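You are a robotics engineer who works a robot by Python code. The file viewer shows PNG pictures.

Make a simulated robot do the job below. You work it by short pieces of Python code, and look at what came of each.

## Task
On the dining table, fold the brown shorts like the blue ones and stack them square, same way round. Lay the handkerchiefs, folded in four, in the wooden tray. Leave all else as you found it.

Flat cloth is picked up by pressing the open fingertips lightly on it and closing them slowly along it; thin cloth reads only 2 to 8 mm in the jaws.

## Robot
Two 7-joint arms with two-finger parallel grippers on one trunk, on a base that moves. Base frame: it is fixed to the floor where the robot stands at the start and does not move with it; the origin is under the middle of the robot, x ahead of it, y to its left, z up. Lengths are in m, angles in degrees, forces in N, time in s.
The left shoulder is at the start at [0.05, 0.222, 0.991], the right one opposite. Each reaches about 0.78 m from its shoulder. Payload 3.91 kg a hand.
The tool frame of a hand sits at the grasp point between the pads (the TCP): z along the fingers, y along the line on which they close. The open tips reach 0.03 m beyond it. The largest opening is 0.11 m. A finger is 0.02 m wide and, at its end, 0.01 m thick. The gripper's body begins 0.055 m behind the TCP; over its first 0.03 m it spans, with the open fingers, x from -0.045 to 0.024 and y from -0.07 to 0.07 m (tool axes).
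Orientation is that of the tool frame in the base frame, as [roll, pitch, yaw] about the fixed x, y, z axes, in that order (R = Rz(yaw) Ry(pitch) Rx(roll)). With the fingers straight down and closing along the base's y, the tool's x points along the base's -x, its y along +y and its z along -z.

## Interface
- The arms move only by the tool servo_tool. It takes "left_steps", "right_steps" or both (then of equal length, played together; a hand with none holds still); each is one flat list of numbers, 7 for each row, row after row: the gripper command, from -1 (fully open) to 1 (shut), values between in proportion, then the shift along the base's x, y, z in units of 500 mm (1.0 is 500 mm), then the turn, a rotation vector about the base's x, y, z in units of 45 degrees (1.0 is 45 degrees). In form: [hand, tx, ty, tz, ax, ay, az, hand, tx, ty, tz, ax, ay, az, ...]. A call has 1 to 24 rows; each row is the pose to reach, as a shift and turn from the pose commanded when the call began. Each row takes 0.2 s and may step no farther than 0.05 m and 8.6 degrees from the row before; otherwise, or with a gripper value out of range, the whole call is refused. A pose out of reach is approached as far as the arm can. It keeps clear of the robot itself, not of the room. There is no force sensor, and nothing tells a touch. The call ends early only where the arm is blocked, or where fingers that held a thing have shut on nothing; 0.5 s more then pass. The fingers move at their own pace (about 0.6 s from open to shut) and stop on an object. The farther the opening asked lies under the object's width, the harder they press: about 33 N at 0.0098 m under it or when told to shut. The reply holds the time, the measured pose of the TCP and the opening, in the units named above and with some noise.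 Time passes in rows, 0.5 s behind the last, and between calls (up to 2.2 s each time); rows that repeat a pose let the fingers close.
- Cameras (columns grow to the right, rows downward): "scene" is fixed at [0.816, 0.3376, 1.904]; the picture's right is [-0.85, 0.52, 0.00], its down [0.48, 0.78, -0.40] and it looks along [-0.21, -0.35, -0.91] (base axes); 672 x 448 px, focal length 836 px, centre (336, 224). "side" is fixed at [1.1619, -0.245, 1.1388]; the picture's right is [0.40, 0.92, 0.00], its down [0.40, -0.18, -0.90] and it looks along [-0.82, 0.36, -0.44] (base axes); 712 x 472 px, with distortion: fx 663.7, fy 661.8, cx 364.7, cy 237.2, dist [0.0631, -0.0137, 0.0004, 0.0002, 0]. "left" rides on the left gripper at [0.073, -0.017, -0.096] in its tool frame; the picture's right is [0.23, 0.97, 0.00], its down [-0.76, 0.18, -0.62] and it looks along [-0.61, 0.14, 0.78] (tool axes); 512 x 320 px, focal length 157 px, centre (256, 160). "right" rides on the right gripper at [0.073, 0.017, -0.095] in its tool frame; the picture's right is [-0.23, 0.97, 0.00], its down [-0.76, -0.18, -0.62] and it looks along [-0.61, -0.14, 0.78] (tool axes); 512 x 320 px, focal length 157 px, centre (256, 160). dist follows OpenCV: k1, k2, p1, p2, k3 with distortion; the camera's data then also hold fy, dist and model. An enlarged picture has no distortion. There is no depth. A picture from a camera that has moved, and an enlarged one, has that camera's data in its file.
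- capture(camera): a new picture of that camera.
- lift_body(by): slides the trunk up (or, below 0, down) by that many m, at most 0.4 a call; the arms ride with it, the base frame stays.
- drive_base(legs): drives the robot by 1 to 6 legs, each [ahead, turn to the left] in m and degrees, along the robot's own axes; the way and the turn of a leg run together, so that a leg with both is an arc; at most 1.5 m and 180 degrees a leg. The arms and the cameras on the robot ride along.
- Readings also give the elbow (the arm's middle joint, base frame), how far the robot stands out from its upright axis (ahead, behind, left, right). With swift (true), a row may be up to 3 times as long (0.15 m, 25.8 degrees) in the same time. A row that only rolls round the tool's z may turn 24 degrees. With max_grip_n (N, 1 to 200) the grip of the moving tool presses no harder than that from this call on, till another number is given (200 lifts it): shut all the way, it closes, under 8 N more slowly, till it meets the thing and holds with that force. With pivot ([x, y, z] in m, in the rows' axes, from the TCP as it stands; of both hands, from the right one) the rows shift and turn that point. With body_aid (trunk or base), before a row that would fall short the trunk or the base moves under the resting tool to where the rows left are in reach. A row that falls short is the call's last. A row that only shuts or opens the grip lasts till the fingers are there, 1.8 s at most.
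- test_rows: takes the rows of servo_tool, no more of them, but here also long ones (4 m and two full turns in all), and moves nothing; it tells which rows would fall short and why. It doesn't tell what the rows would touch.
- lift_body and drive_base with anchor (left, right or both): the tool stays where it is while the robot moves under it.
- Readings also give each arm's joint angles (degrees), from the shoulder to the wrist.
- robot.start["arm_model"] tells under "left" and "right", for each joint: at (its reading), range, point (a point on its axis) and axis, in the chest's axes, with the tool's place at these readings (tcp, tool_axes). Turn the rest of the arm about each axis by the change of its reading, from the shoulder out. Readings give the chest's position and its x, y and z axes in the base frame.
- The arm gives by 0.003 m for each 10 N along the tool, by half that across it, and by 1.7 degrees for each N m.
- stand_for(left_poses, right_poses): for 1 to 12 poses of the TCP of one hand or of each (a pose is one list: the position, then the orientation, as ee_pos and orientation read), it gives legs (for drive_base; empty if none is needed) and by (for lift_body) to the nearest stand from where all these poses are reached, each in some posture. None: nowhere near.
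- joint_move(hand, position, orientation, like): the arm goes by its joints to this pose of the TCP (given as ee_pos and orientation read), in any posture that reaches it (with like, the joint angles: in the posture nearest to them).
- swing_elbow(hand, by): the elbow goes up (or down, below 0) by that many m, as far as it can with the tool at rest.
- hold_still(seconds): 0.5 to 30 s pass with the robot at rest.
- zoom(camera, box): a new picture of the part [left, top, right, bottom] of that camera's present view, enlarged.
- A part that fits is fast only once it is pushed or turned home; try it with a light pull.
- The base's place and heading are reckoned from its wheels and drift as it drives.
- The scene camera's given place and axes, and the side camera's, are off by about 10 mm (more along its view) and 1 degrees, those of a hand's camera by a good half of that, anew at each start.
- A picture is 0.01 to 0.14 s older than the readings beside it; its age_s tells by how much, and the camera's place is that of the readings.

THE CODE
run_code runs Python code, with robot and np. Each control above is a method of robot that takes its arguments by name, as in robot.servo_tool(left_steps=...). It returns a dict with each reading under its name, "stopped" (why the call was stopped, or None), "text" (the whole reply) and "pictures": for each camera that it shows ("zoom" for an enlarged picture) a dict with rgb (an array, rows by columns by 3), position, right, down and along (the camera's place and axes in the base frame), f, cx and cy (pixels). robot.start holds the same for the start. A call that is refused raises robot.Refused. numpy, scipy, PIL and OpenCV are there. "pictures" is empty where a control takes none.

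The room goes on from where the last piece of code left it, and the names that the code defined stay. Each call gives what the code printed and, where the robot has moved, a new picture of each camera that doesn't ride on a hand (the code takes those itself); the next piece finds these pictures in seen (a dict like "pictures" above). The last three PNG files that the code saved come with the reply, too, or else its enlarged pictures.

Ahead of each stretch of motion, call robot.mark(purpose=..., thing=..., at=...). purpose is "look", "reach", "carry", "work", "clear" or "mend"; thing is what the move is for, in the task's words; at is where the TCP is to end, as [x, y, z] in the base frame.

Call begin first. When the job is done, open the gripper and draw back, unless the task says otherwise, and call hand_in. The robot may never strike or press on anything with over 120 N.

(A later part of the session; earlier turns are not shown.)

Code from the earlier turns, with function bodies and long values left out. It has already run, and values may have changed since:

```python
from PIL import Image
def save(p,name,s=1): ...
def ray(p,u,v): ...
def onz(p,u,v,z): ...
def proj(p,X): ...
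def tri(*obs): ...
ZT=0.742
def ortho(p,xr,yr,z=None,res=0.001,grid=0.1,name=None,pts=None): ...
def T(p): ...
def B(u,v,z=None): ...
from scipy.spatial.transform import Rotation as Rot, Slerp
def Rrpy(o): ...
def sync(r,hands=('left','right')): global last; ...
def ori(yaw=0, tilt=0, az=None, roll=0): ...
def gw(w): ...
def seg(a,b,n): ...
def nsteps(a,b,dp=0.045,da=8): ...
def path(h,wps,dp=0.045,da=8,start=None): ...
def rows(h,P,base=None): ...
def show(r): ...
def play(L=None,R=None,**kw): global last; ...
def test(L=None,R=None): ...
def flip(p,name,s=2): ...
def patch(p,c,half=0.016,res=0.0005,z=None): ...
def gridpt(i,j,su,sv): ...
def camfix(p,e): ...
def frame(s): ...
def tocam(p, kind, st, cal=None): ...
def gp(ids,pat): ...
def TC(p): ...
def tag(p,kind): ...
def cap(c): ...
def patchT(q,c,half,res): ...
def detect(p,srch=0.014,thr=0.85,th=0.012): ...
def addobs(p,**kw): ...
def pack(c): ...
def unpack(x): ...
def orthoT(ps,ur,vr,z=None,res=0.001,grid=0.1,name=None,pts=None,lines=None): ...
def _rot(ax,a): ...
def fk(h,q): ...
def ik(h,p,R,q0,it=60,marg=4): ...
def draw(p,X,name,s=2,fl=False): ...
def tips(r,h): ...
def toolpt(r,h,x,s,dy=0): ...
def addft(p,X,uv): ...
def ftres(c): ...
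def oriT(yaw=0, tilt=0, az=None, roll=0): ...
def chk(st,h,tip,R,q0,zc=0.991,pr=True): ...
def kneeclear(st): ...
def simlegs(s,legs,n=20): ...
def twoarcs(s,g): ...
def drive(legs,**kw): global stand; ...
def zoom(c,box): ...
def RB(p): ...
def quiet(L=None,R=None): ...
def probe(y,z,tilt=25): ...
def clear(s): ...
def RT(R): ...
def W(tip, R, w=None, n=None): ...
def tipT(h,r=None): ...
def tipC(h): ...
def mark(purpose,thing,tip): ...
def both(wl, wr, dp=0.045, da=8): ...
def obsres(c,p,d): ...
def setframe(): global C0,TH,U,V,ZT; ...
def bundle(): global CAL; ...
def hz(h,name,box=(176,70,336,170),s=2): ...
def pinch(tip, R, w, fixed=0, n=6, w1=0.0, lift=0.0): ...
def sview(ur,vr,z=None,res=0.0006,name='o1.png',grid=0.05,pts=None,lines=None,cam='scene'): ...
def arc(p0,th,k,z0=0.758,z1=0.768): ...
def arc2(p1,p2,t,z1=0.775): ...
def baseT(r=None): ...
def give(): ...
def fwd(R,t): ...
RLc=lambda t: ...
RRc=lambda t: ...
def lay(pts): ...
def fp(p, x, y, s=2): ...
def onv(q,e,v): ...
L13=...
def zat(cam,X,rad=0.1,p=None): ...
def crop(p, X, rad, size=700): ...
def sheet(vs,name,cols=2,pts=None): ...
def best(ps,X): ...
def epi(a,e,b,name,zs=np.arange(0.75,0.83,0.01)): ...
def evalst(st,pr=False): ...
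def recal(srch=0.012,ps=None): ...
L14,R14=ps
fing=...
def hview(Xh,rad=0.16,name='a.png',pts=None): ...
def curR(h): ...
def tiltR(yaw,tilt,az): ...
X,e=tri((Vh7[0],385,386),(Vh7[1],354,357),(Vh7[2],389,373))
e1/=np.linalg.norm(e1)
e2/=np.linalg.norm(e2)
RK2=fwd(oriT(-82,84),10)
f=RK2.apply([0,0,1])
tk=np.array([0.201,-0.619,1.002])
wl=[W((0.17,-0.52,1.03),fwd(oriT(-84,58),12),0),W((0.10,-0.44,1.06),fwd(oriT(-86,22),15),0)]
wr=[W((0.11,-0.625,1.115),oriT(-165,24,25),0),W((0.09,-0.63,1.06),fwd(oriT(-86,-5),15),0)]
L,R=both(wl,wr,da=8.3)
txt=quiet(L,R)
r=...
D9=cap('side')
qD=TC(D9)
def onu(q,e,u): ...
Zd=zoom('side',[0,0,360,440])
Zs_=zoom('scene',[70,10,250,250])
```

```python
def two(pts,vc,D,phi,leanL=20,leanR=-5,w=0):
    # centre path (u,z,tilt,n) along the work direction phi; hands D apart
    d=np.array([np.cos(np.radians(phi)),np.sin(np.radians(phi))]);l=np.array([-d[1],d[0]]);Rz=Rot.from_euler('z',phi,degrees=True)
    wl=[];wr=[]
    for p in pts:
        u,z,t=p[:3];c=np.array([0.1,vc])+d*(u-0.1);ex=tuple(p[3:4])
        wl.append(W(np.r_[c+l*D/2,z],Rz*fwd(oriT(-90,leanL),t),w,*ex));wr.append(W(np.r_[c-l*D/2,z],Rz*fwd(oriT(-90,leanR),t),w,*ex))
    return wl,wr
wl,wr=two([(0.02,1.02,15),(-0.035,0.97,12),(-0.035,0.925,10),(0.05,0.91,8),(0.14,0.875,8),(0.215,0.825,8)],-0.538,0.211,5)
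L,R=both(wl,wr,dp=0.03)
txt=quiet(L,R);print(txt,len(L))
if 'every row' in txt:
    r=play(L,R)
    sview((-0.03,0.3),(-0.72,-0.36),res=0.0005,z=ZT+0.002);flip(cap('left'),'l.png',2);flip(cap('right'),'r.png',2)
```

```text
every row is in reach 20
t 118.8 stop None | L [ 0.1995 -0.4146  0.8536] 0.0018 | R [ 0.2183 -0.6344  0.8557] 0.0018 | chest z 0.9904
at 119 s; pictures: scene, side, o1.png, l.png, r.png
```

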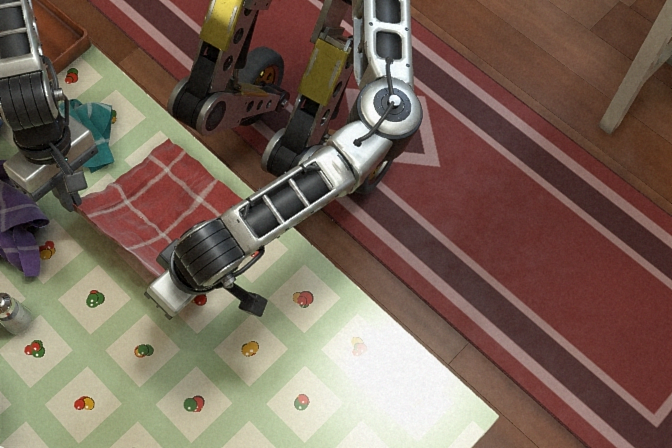

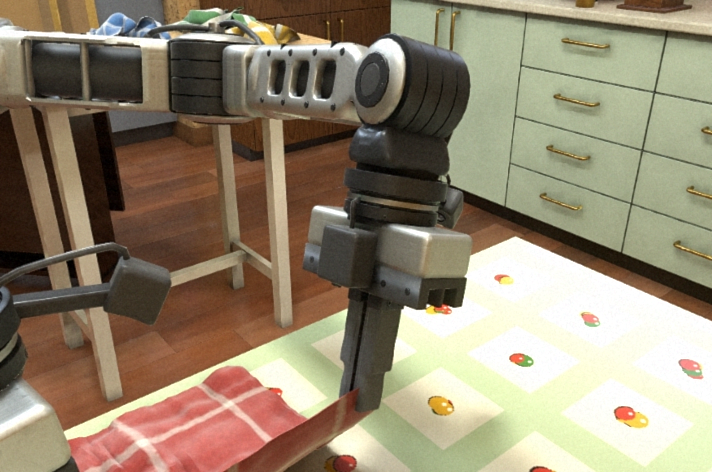

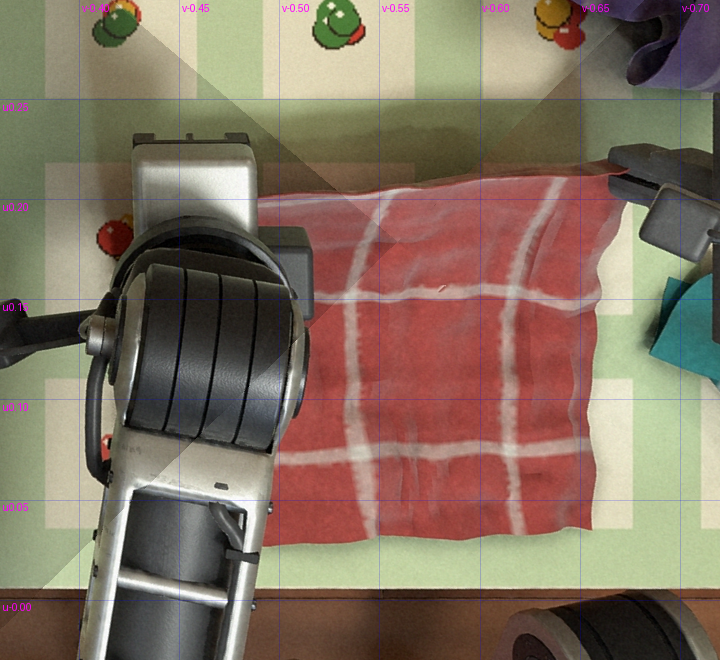

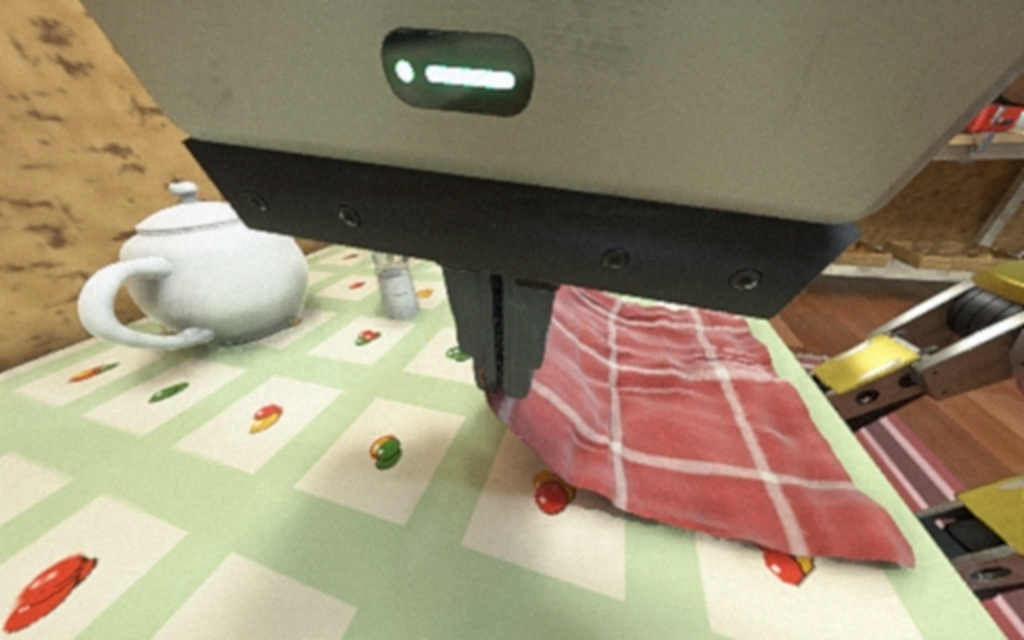

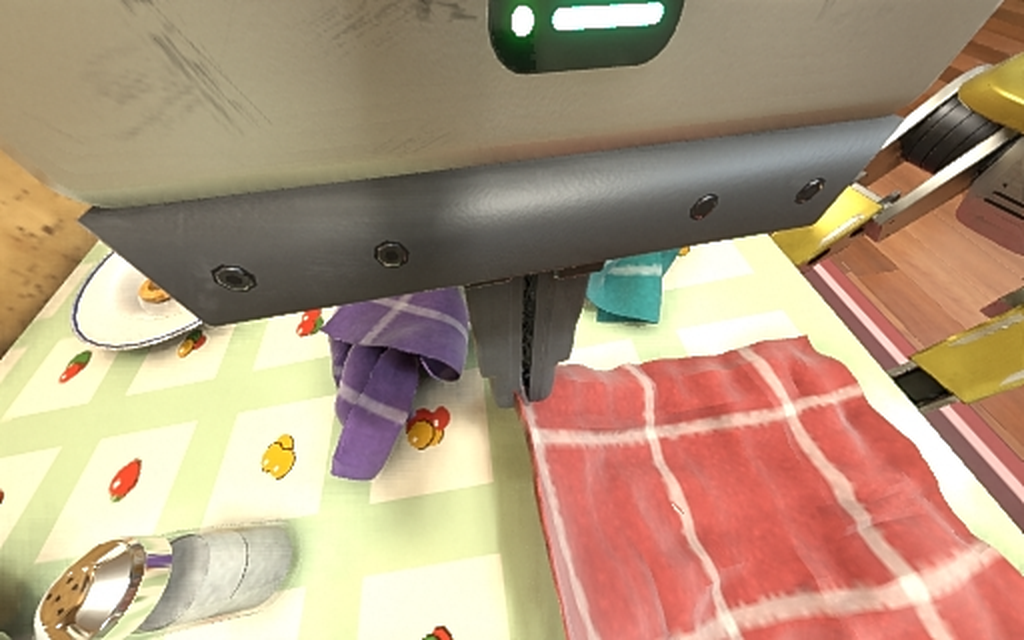

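```python
Lc=cap('left');Rc=cap('right');Dc=cap('side')
K3=tri((TC(Lc),*fp(Lc,914,566)),(TC(Dc),238,368));print(K3,onz(TC(Lc),*fp(Lc,914,566),0.752))
K4=onz(TC(Rc),*fp(Rc,807,337),0.752);print(K4)
orthoT([Lc],(-0.03,0.3),(-0.72,-0.36),res=0.0005,z=ZT+0.002,grid=0.05,name='o1.png');
orthoT([Dc],(-0.03,0.3),(-0.72,-0.36),res=0.0005,z=ZT+0.002,grid=0.05,name='o2.png');
```

```text
(array([ 0.0295, -0.4264,  0.7562]), [0.0008720206105871354, 0.0008720206105871356]) [ 0.025  -0.4297  0.752 ]
[ 0.0371 -0.6535  0.752 ]
at 119 s; pictures: o1.png, o2.png
```

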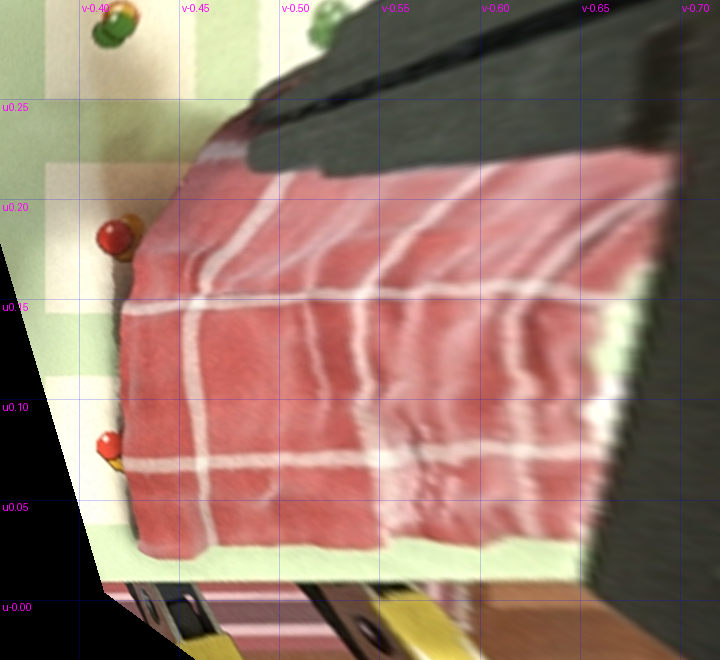

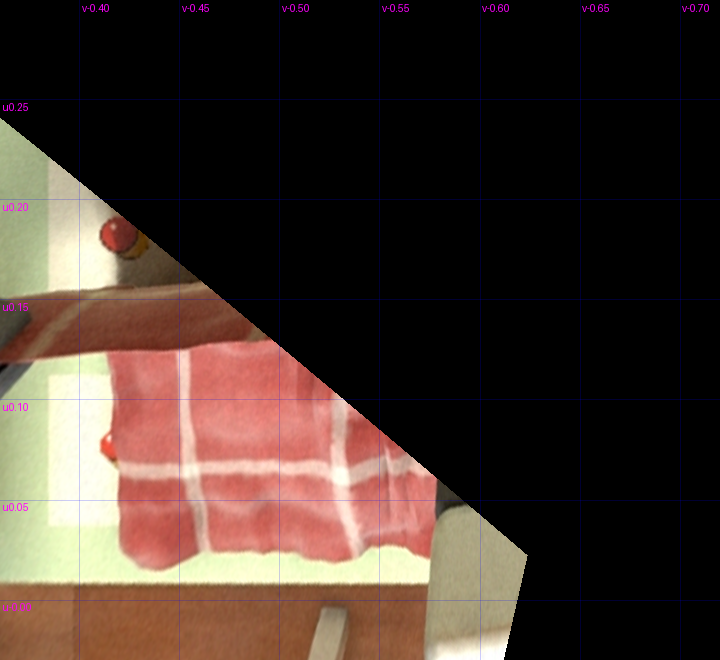

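```python
wl,wr=two([(0.185,0.848,16),(0.14,0.845,26),(0.095,0.815,38),(0.065,0.783,46),(0.054,0.769,48)],-0.543,0.208,2,leanL=16)
L,R=both(wl,wr,dp=0.022)
txt=quiet(L,R);print(txt,len(L))
if 'every row' in txt:
    r=play(L,R)
    sview((-0.03,0.3),(-0.72,-0.36),res=0.0005,z=ZT+0.005);flip(cap('left'),'l.png',2);flip(cap('right'),'r.png',2)
```

```text
every row is in reach 13
t 121.9 stop None | L [ 0.0284 -0.4336  0.7888] 0.0018 | R [ 0.0354 -0.6514  0.7896] 0.0018 | chest z 0.9911
at 122 s; pictures: scene, side, o1.png, l.png, r.png
```

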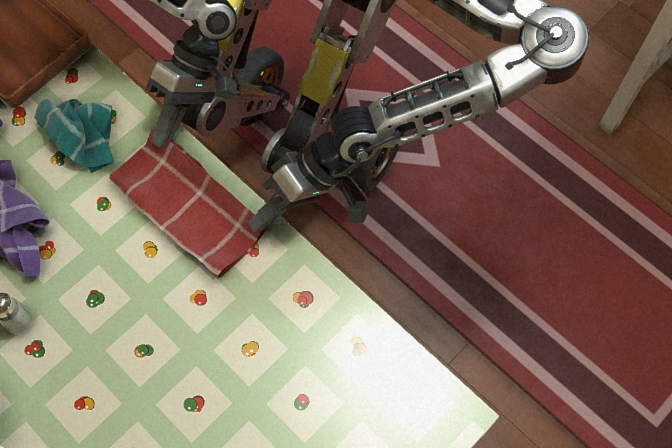

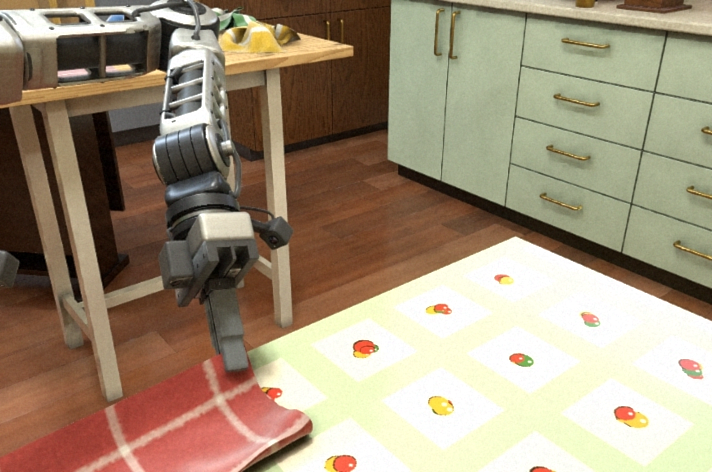

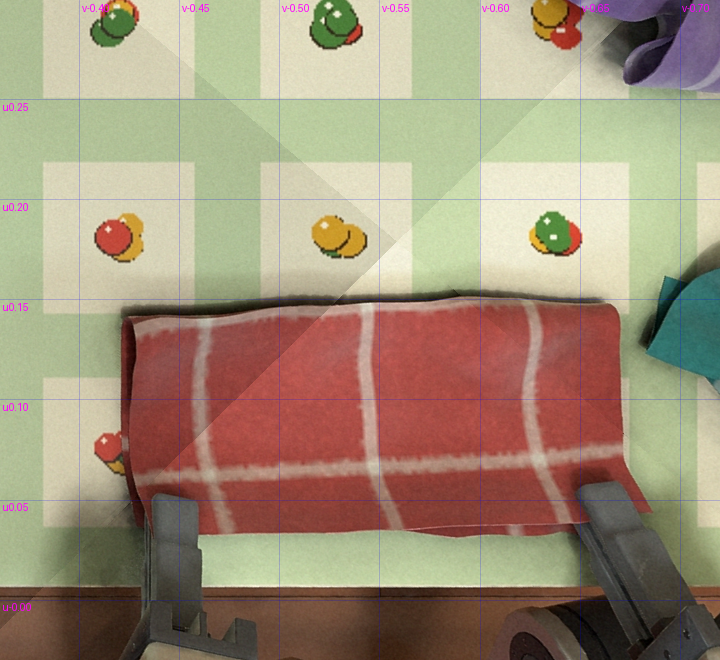

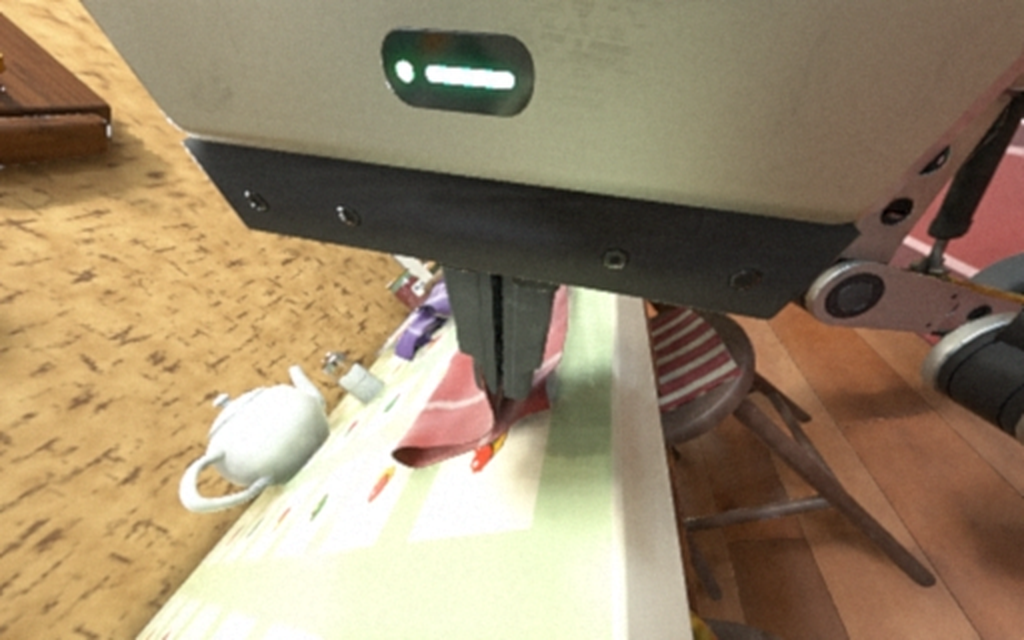

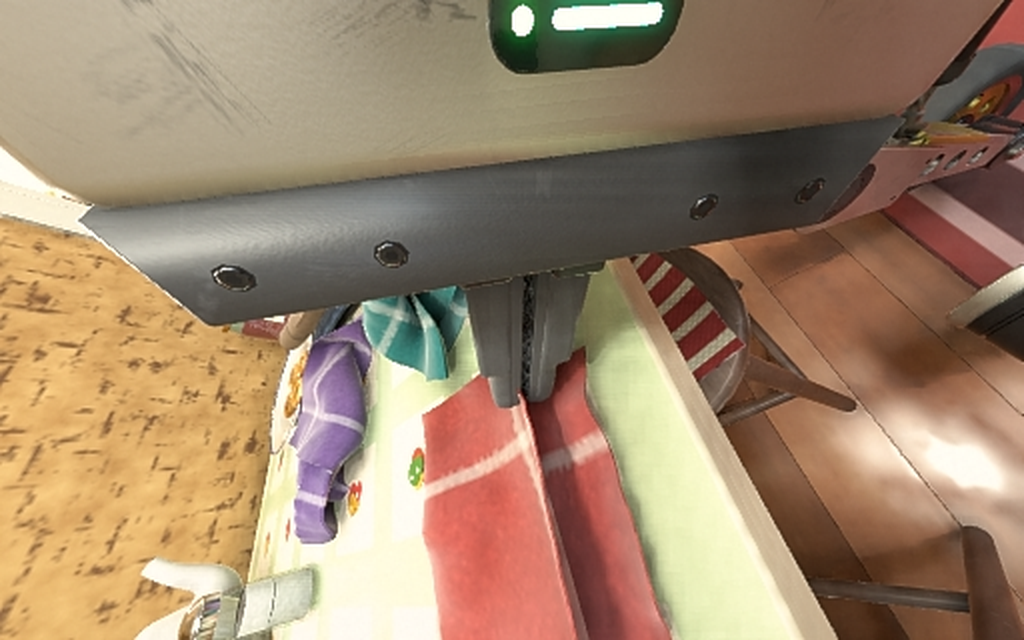

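```python
def release(h,w=0.02,back=0.04,upper=True):
    R=curR(h);tip=tipC(h);y=R.apply([0,1,0]);y=y*np.sign(y[2]);f=R.apply([0,0,1])
    p=tip+y*w*0.4
    return [W(tip+y*w*0.2,R,w*0.5,1),W(p,R,w,1),W(p,R,w,1),W(p-f*back,R,w,3)]
RM=oriT(-178,35,2)
mark('clear','red handkerchief',(0.095,-0.54,0.80))
wl=release('left')+[W((0.02,-0.38,0.88),fwd(oriT(-85,25),20),0.04)]
wr=release('right')+[W((0.095,-0.54,0.81),RM,0.05)]
L,R=both(wl,wr,da=8.3)
txt=quiet(L,R+[]);print(txt,len(L))
print(quiet(None,R+path('right',[W((0.097,-0.54,0.756),RM,0.05)],start=R[-1])))
```

```text
every row is in reach 18
every row is in reach
at 122 s; pictures: scene, side
```

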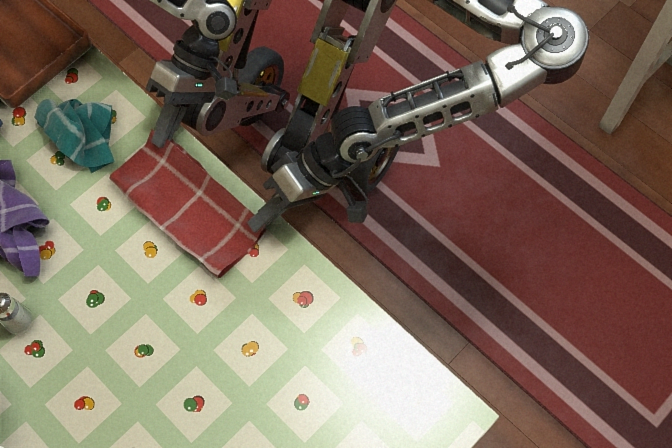

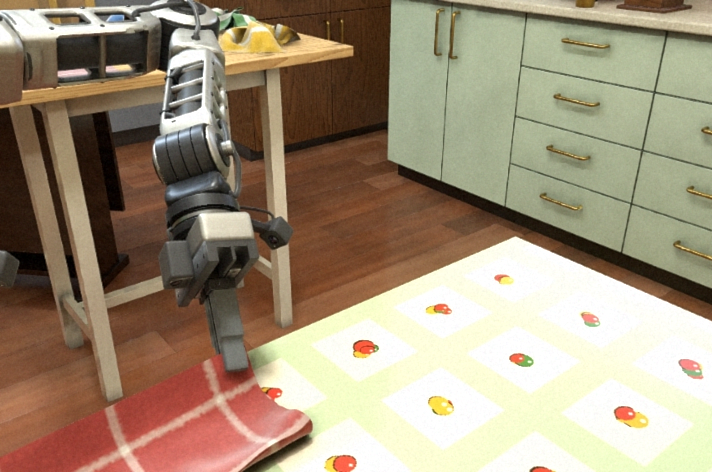

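```python
wr=release('right')+[W((0.09,-0.54,0.825),RM,0.05)]
L,R=both(wl,wr,da=8.3)
r=play(L,R)
Rc=cap('right');flip(Rc,'r.png',2)
orthoT([Rc],(-0.03,0.3),(-0.72,-0.36),res=0.0005,z=ZT+0.006,grid=0.05,name='o2.png');
sview((-0.03,0.3),(-0.72,-0.36),res=0.0005,z=ZT+0.006);
```

```text
t 126.3 stop None | L [ 0.0093 -0.3674  0.906 ] 0.0398 | R [ 0.0728 -0.5402  0.8499] 0.0509 | chest z 0.9896
at 126 s; pictures: scene, side, r.png, o2.png, o1.png
```

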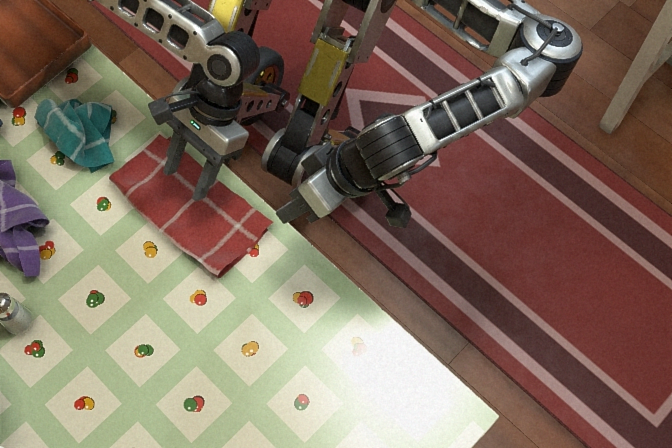

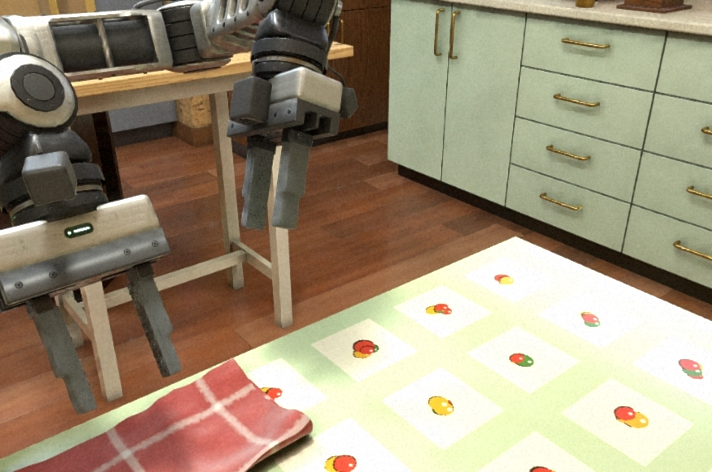

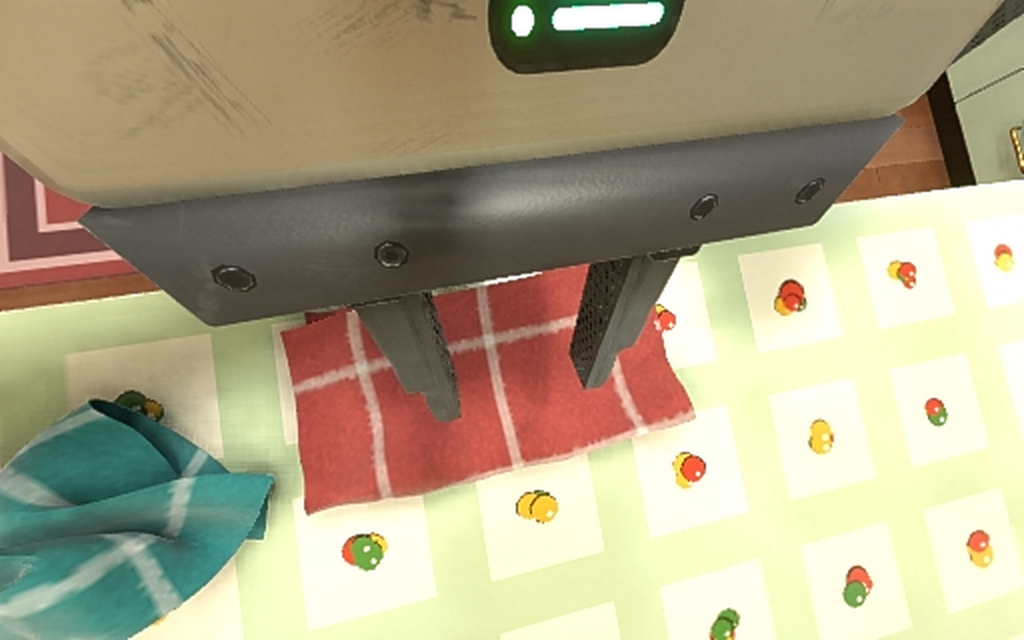

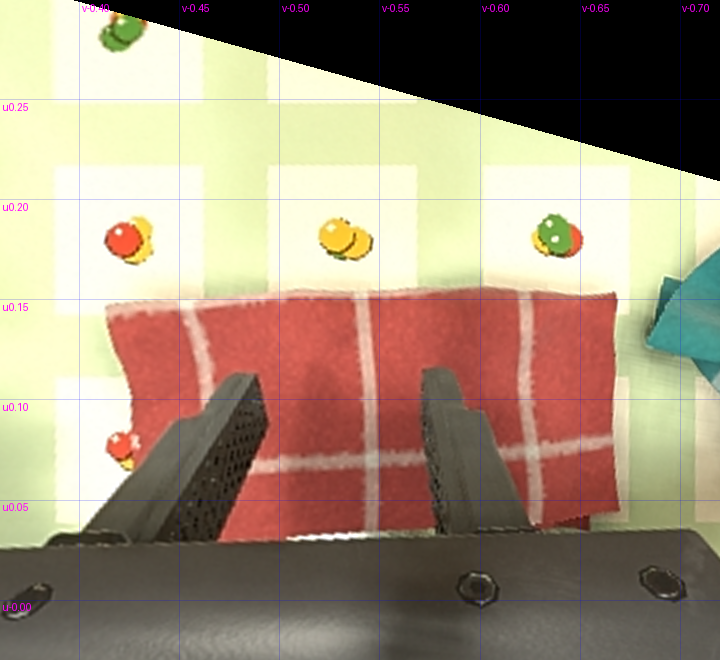

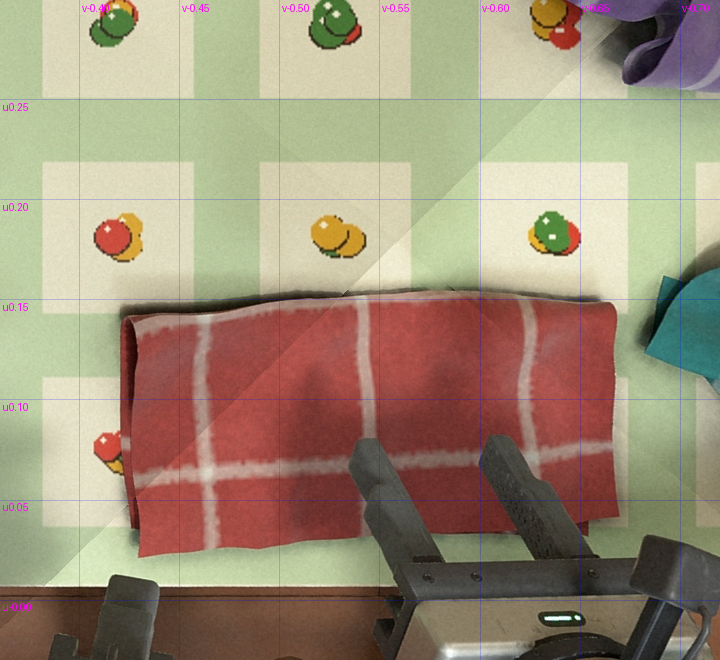

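```python
tm=np.array([0.104,-0.543,0.756])
mark('work','red handkerchief',tm)
R=path('right',[W(tm+[0,0,0.015],RM,0.05,3),W(tm,RM,0.05,2),W(tm,RM,0.05,1)]+pinch(tm,RM,0.05,0,6))
r=play(R=R+[R[-1]]);give()
sview((-0.03,0.3),(-0.72,-0.36),res=0.0006,z=ZT+0.006);
if r['right_width']>0.002:
    mark('carry','red handkerchief',(0.10,-1.02,0.78))
    R=path('right',[W(tm+[0,0,0.04],RM,0,3),W((0.104,-0.56,0.90),RM,0,5)])
    r=play(R=R)
    Xh=(0.10,-0.56,0.86);Vh=hview(Xh,0.11)
```

```text
t 135.1 stop None | L [ 0.0095 -0.367   0.9057] 0.0398 | R [ 0.0863 -0.543   0.7823] 0.0026 | chest z 0.991
left [ 0.0199 -0.3797  0.8806] [-0.0671  0.3406  0.5854] [-0.07 -0.2  -0.06]
right [ 0.1035 -0.5424  0.7578] [-0.5075  0.6063  1.7557] [ 0.19 -0.05 -0.08]
t 137.2 stop None | L [ 0.0098 -0.3669  0.9055] 0.0398 | R [ 0.0869 -0.5602  0.9252] 0.0026 | chest z 0.991
at 137 s; pictures: scene, side, o1.png, a.png
```

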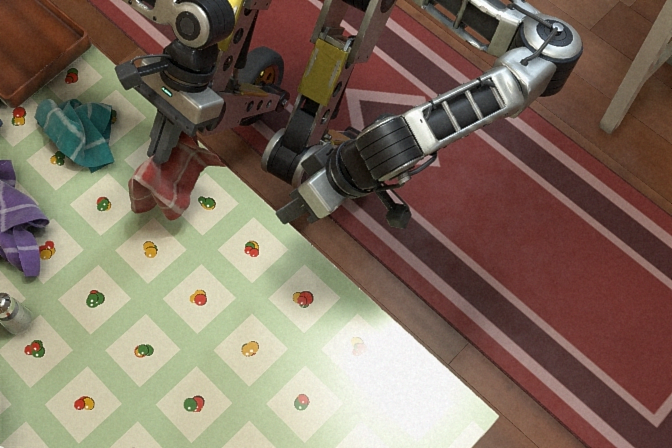

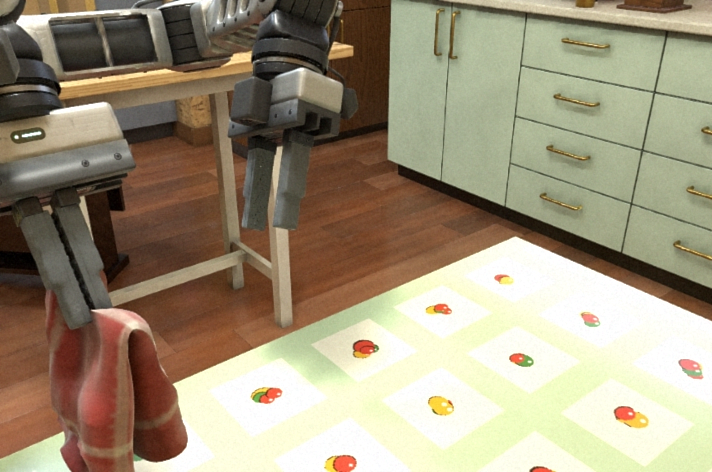

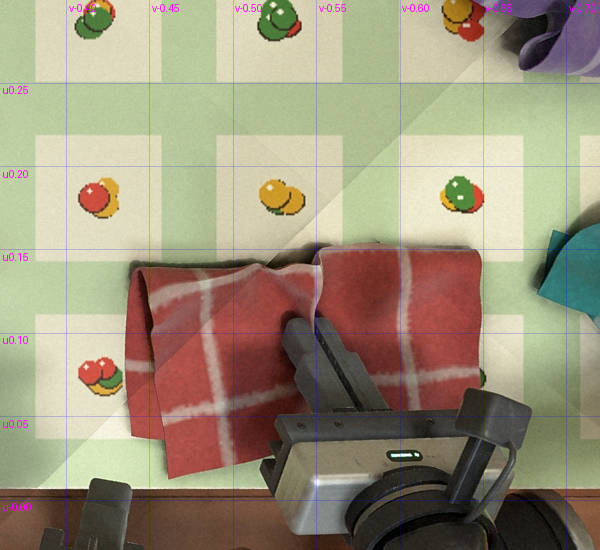

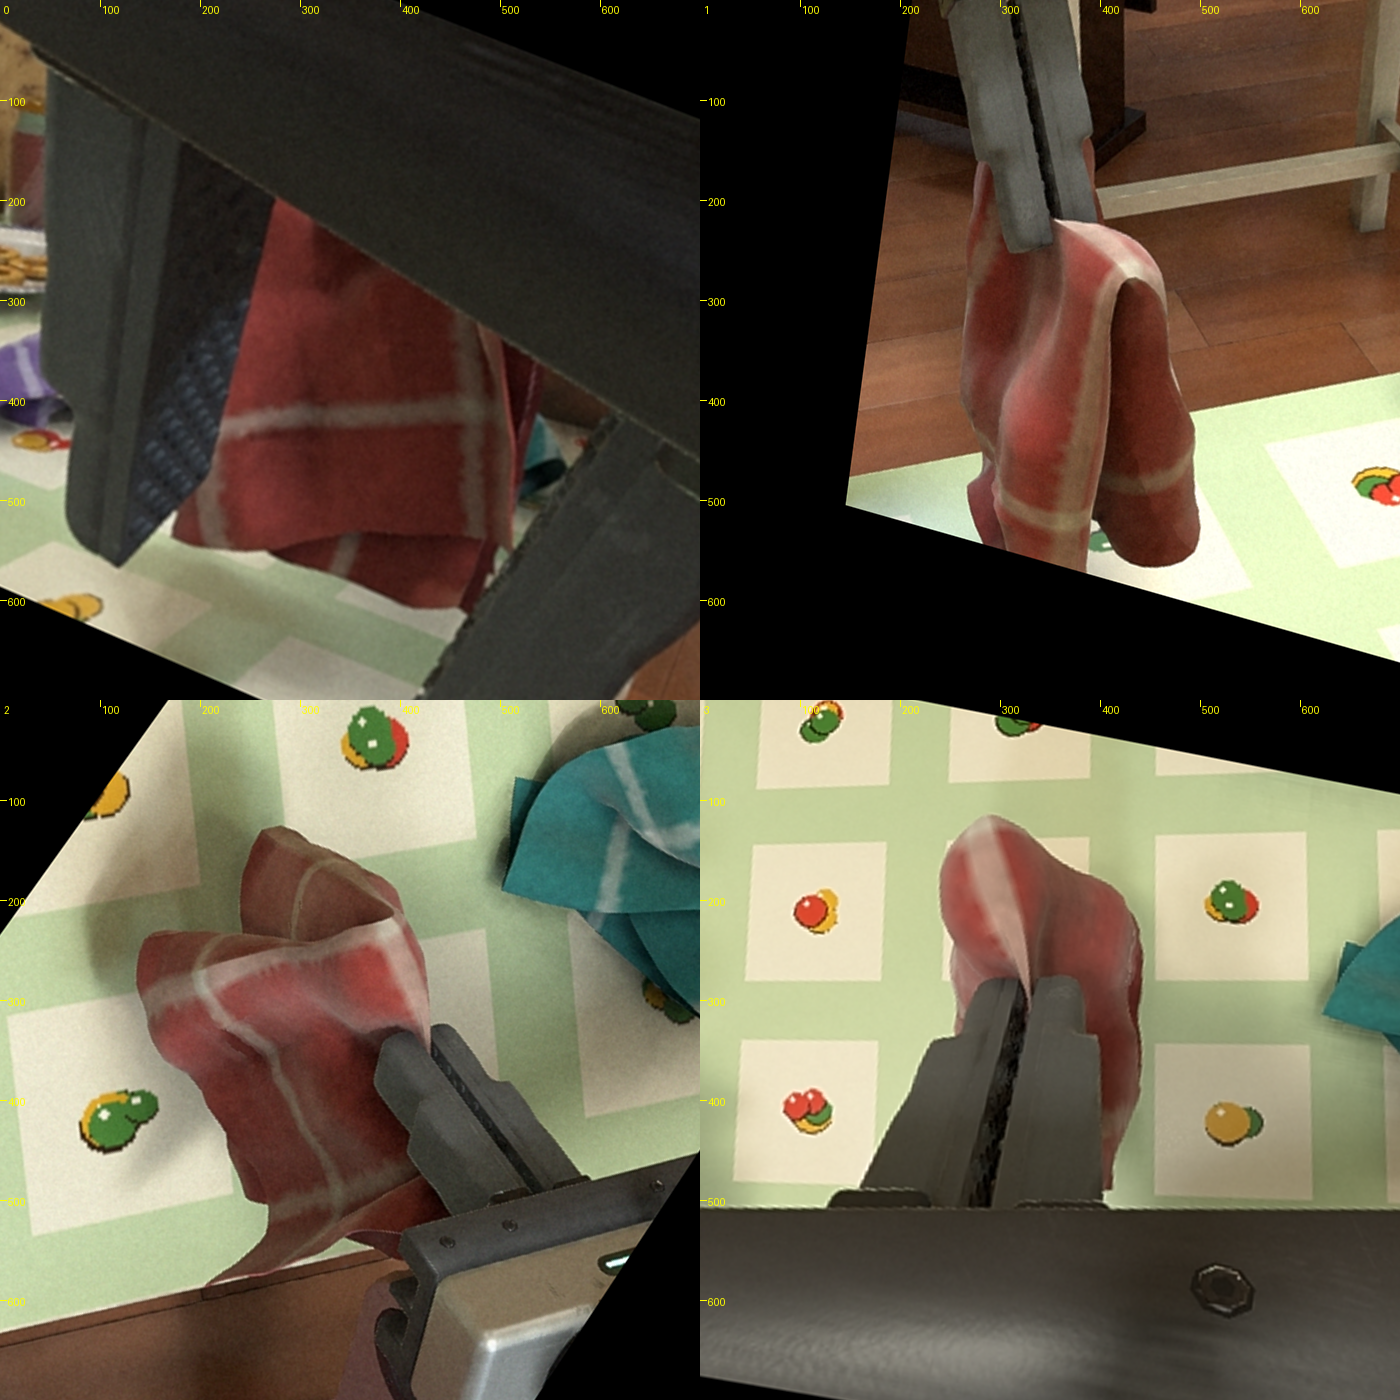

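```python
a=TC(L13);b=TC(L14)
for n,e1_,e2_ in[('far-left',(600,451),(722,399)),('far-right',(692,338),(843,323)),('near-left',(808,626),(926,568))]:print(n,tri((a,*fp(L13,*e1_)),(b,*fp(L14,*e2_))))
I1=orthoT([L13],(-0.05,0.25),(-1.15,-0.8),z=0.789,res=0.0006,grid=0.05);I2=orthoT([L14],(-0.05,0.25),(-1.15,-0.8),z=0.789,res=0.0006,grid=0.05)
Image.fromarray(np.hstack([np.array(I1),np.array(I2)])).save('a.png')
Vh=hview((0.10,-0.56,0.86),0.11,'b.png')
```

```text
far-left (array([ 0.1766, -0.8919,  0.7406]), [0.00011718865443703635, 0.0001171886544369108])
far-right (array([ 0.1795, -1.0508,  0.7936]), [0.0003897798734237182, 0.0003897798734236037])
near-left (array([ 0.0059, -0.8866,  0.7766]), [0.0014426379089822938, 0.0014426379089824077])
at 138 s; pictures: a.png, b.png
```

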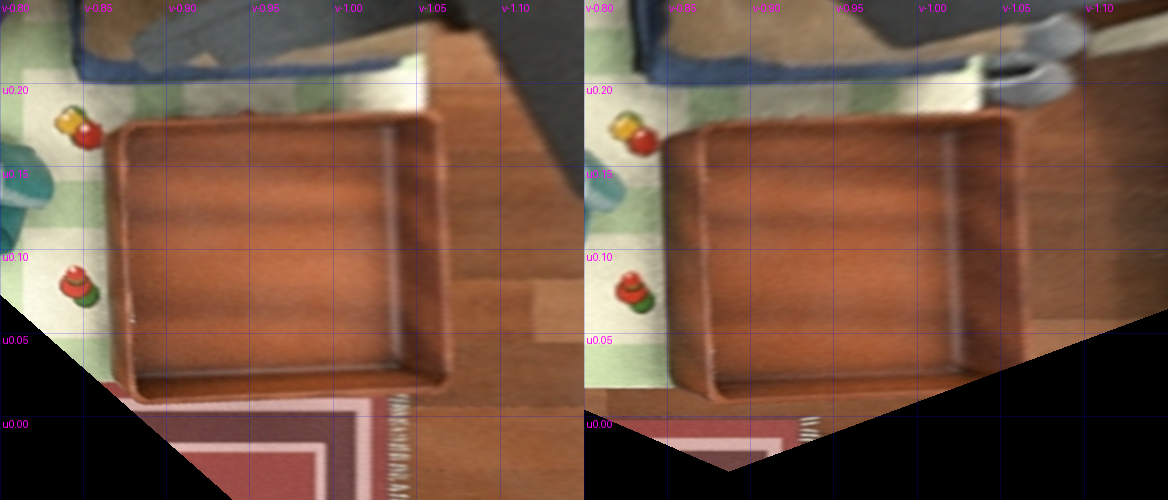

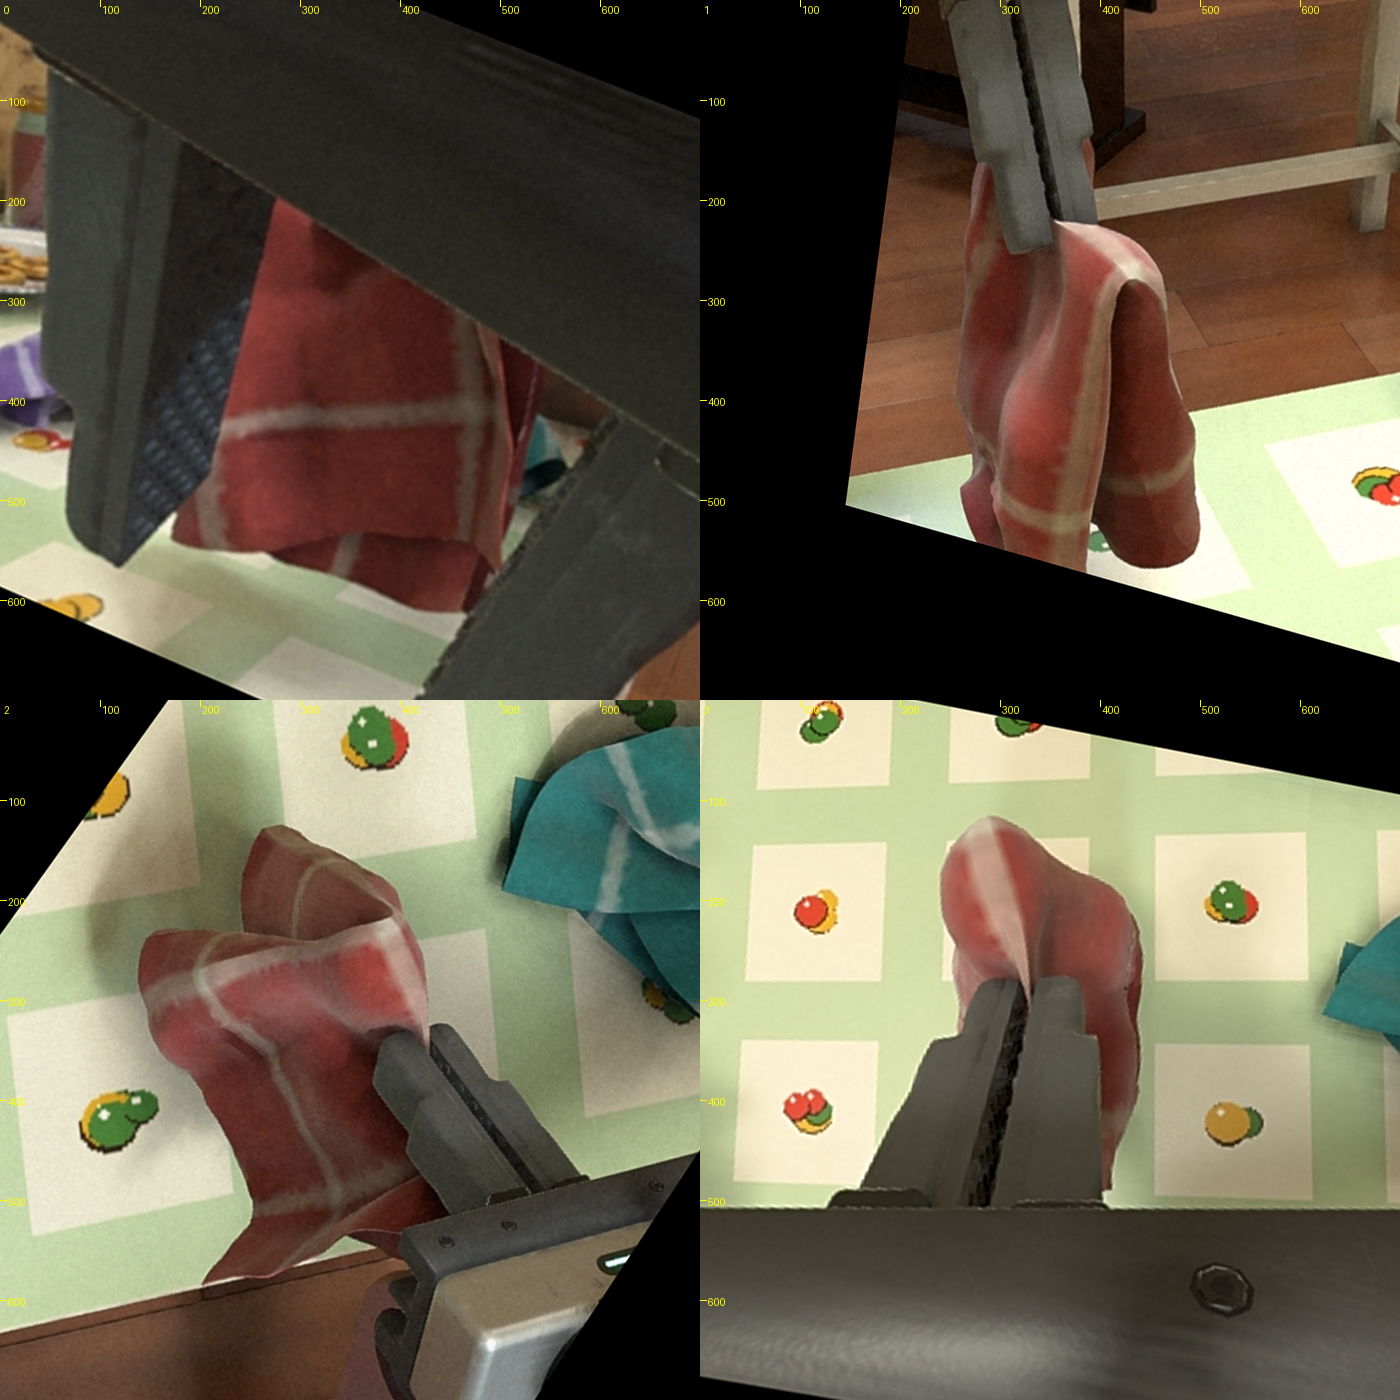

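```python
def RTr(roll,tilt=33): return oriT(-177.5,tilt,2.5,roll)
def totray(zf,vend=-1.026,u=0.107):
    return [W((u,-0.68,0.935),RTr(5),0),W((u-0.004,-0.80,0.925),RTr(18),0),W((u-0.003,-0.87,0.885),RTr(30),0,4),W((u-0.002,-0.92,0.85),RTr(38),0,3),W((u,-0.97,max(0.817,zf+0.025)),RTr(40),0,3),W((u+0.001,-1.005,zf+0.015),RTr(40),0,2),W((u+0.002,vend,zf),RTr(40),0,2)]
R=path('right',totray(0.779),dp=0.035)
txt=quiet(None,R);print(txt,len(R))
if 'every row' in txt:
    r=play(R=R);give()
    Rc=cap('right');flip(Rc,'r.png',2)
    Xq=(0.096,-0.975,0.77);sheet([crop(zat('right',Xq,0.1),Xq,0.11),crop(zat('left',Xq,0.1),Xq,0.11)],'a.png')
```

```text
every row is in reach 22
t 143.1 stop None | L [ 0.0098 -0.3669  0.9056] 0.0398 | R [ 0.093  -1.0428  0.7981] 0.0026 | chest z 0.9898
left [ 0.0202 -0.3796  0.8805] [0.1521 0.3847 0.4854] [-0.07 -0.2  -0.06]
right [ 0.1092 -1.0261  0.7792] [ 0.2383 -0.0686  0.2344] [-0.05  0.16 -0.01]
at 143 s; pictures: scene, side, r.png, a.png
```

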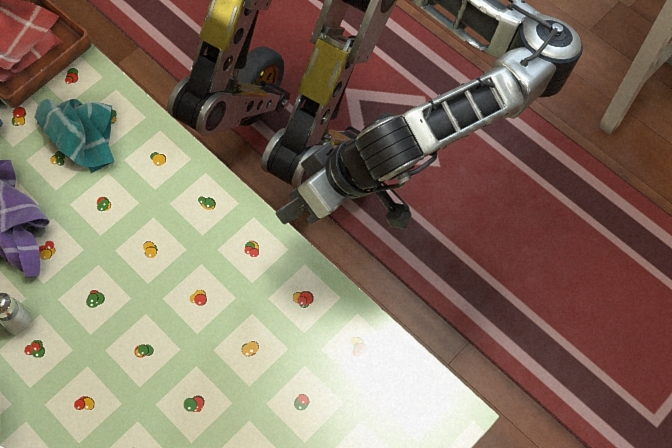

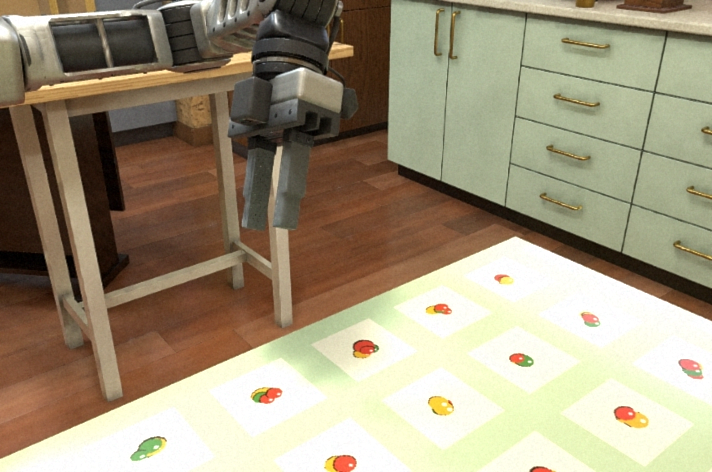

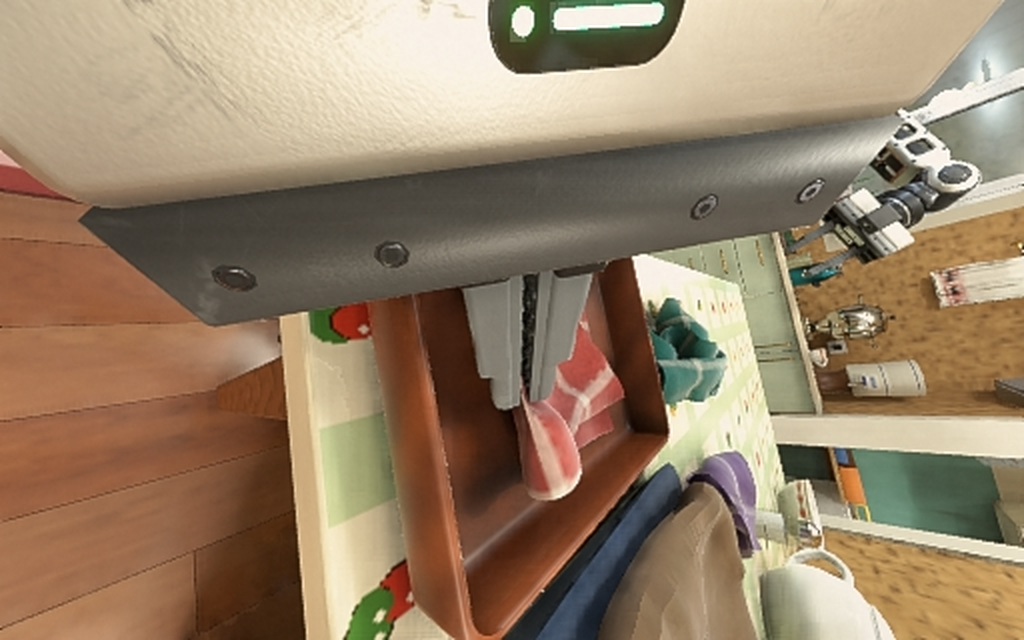

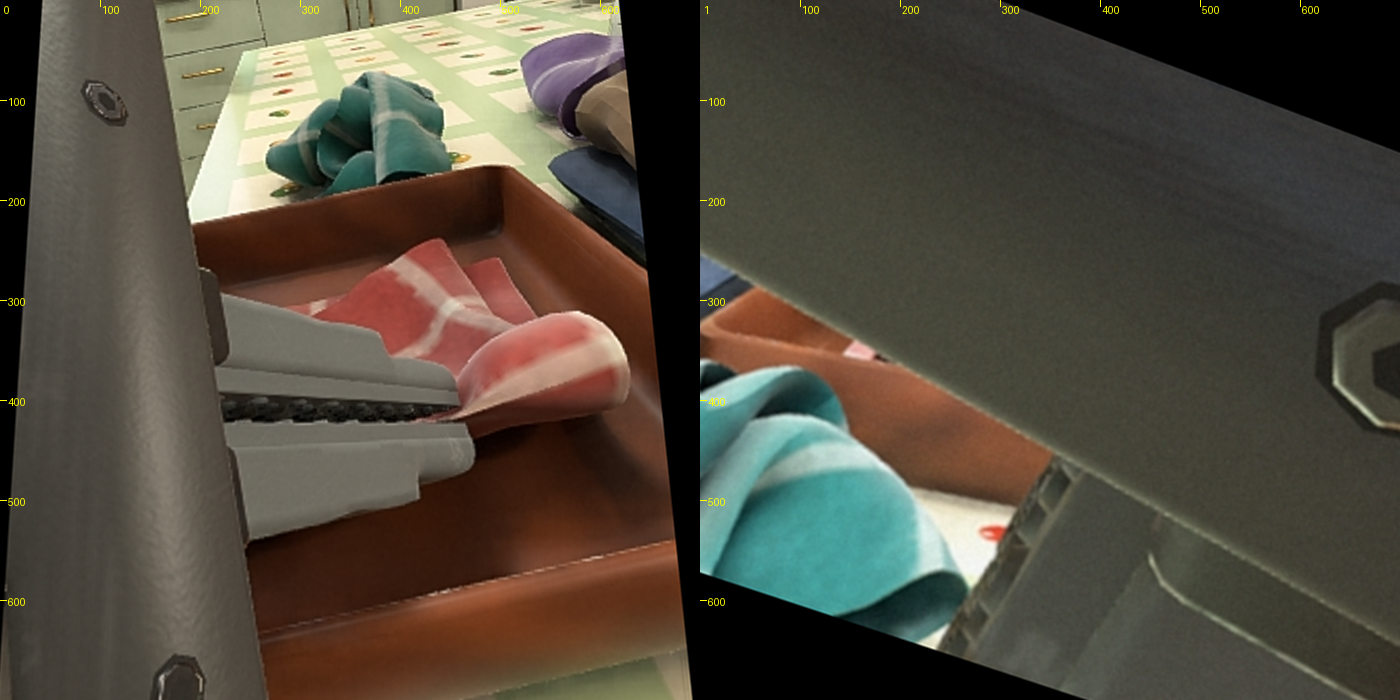

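```python
r=play(R=path('right',[W((0.110,-1.028,0.773),RTr(40),0,1)]))
mark('clear','red handkerchief',(0.05,-0.93,0.92))
R=path('right',release('right',0.02,0.045)+[W((0.04,-0.93,0.92),RTr(0,33),0.06)])
r=play(R=R)
Rc=cap('right');flip(Rc,'r.png',2)
Zq=zat('right',Xq,0.11);orthoT([Rc,Zq],(-0.02,0.22),(-1.1,-0.85),z=0.765,res=0.0003,grid=0.05,name='o1.png');
save(zoom('scene',[0,0,165,110]),'a.png',1.5)
```

```text
t 143.6 stop None | L [ 0.0099 -0.3671  0.9055] 0.0398 | R [ 0.0947 -1.0446  0.7919] 0.0026 | chest z 0.9898
t 145.8 stop None | L [ 0.0098 -0.367   0.9054] 0.0398 | R [ 0.0574 -1.0275  0.8585] 0.0338 | chest z 0.9903
at 146 s; pictures: scene, side, r.png, o1.png, a.png
```

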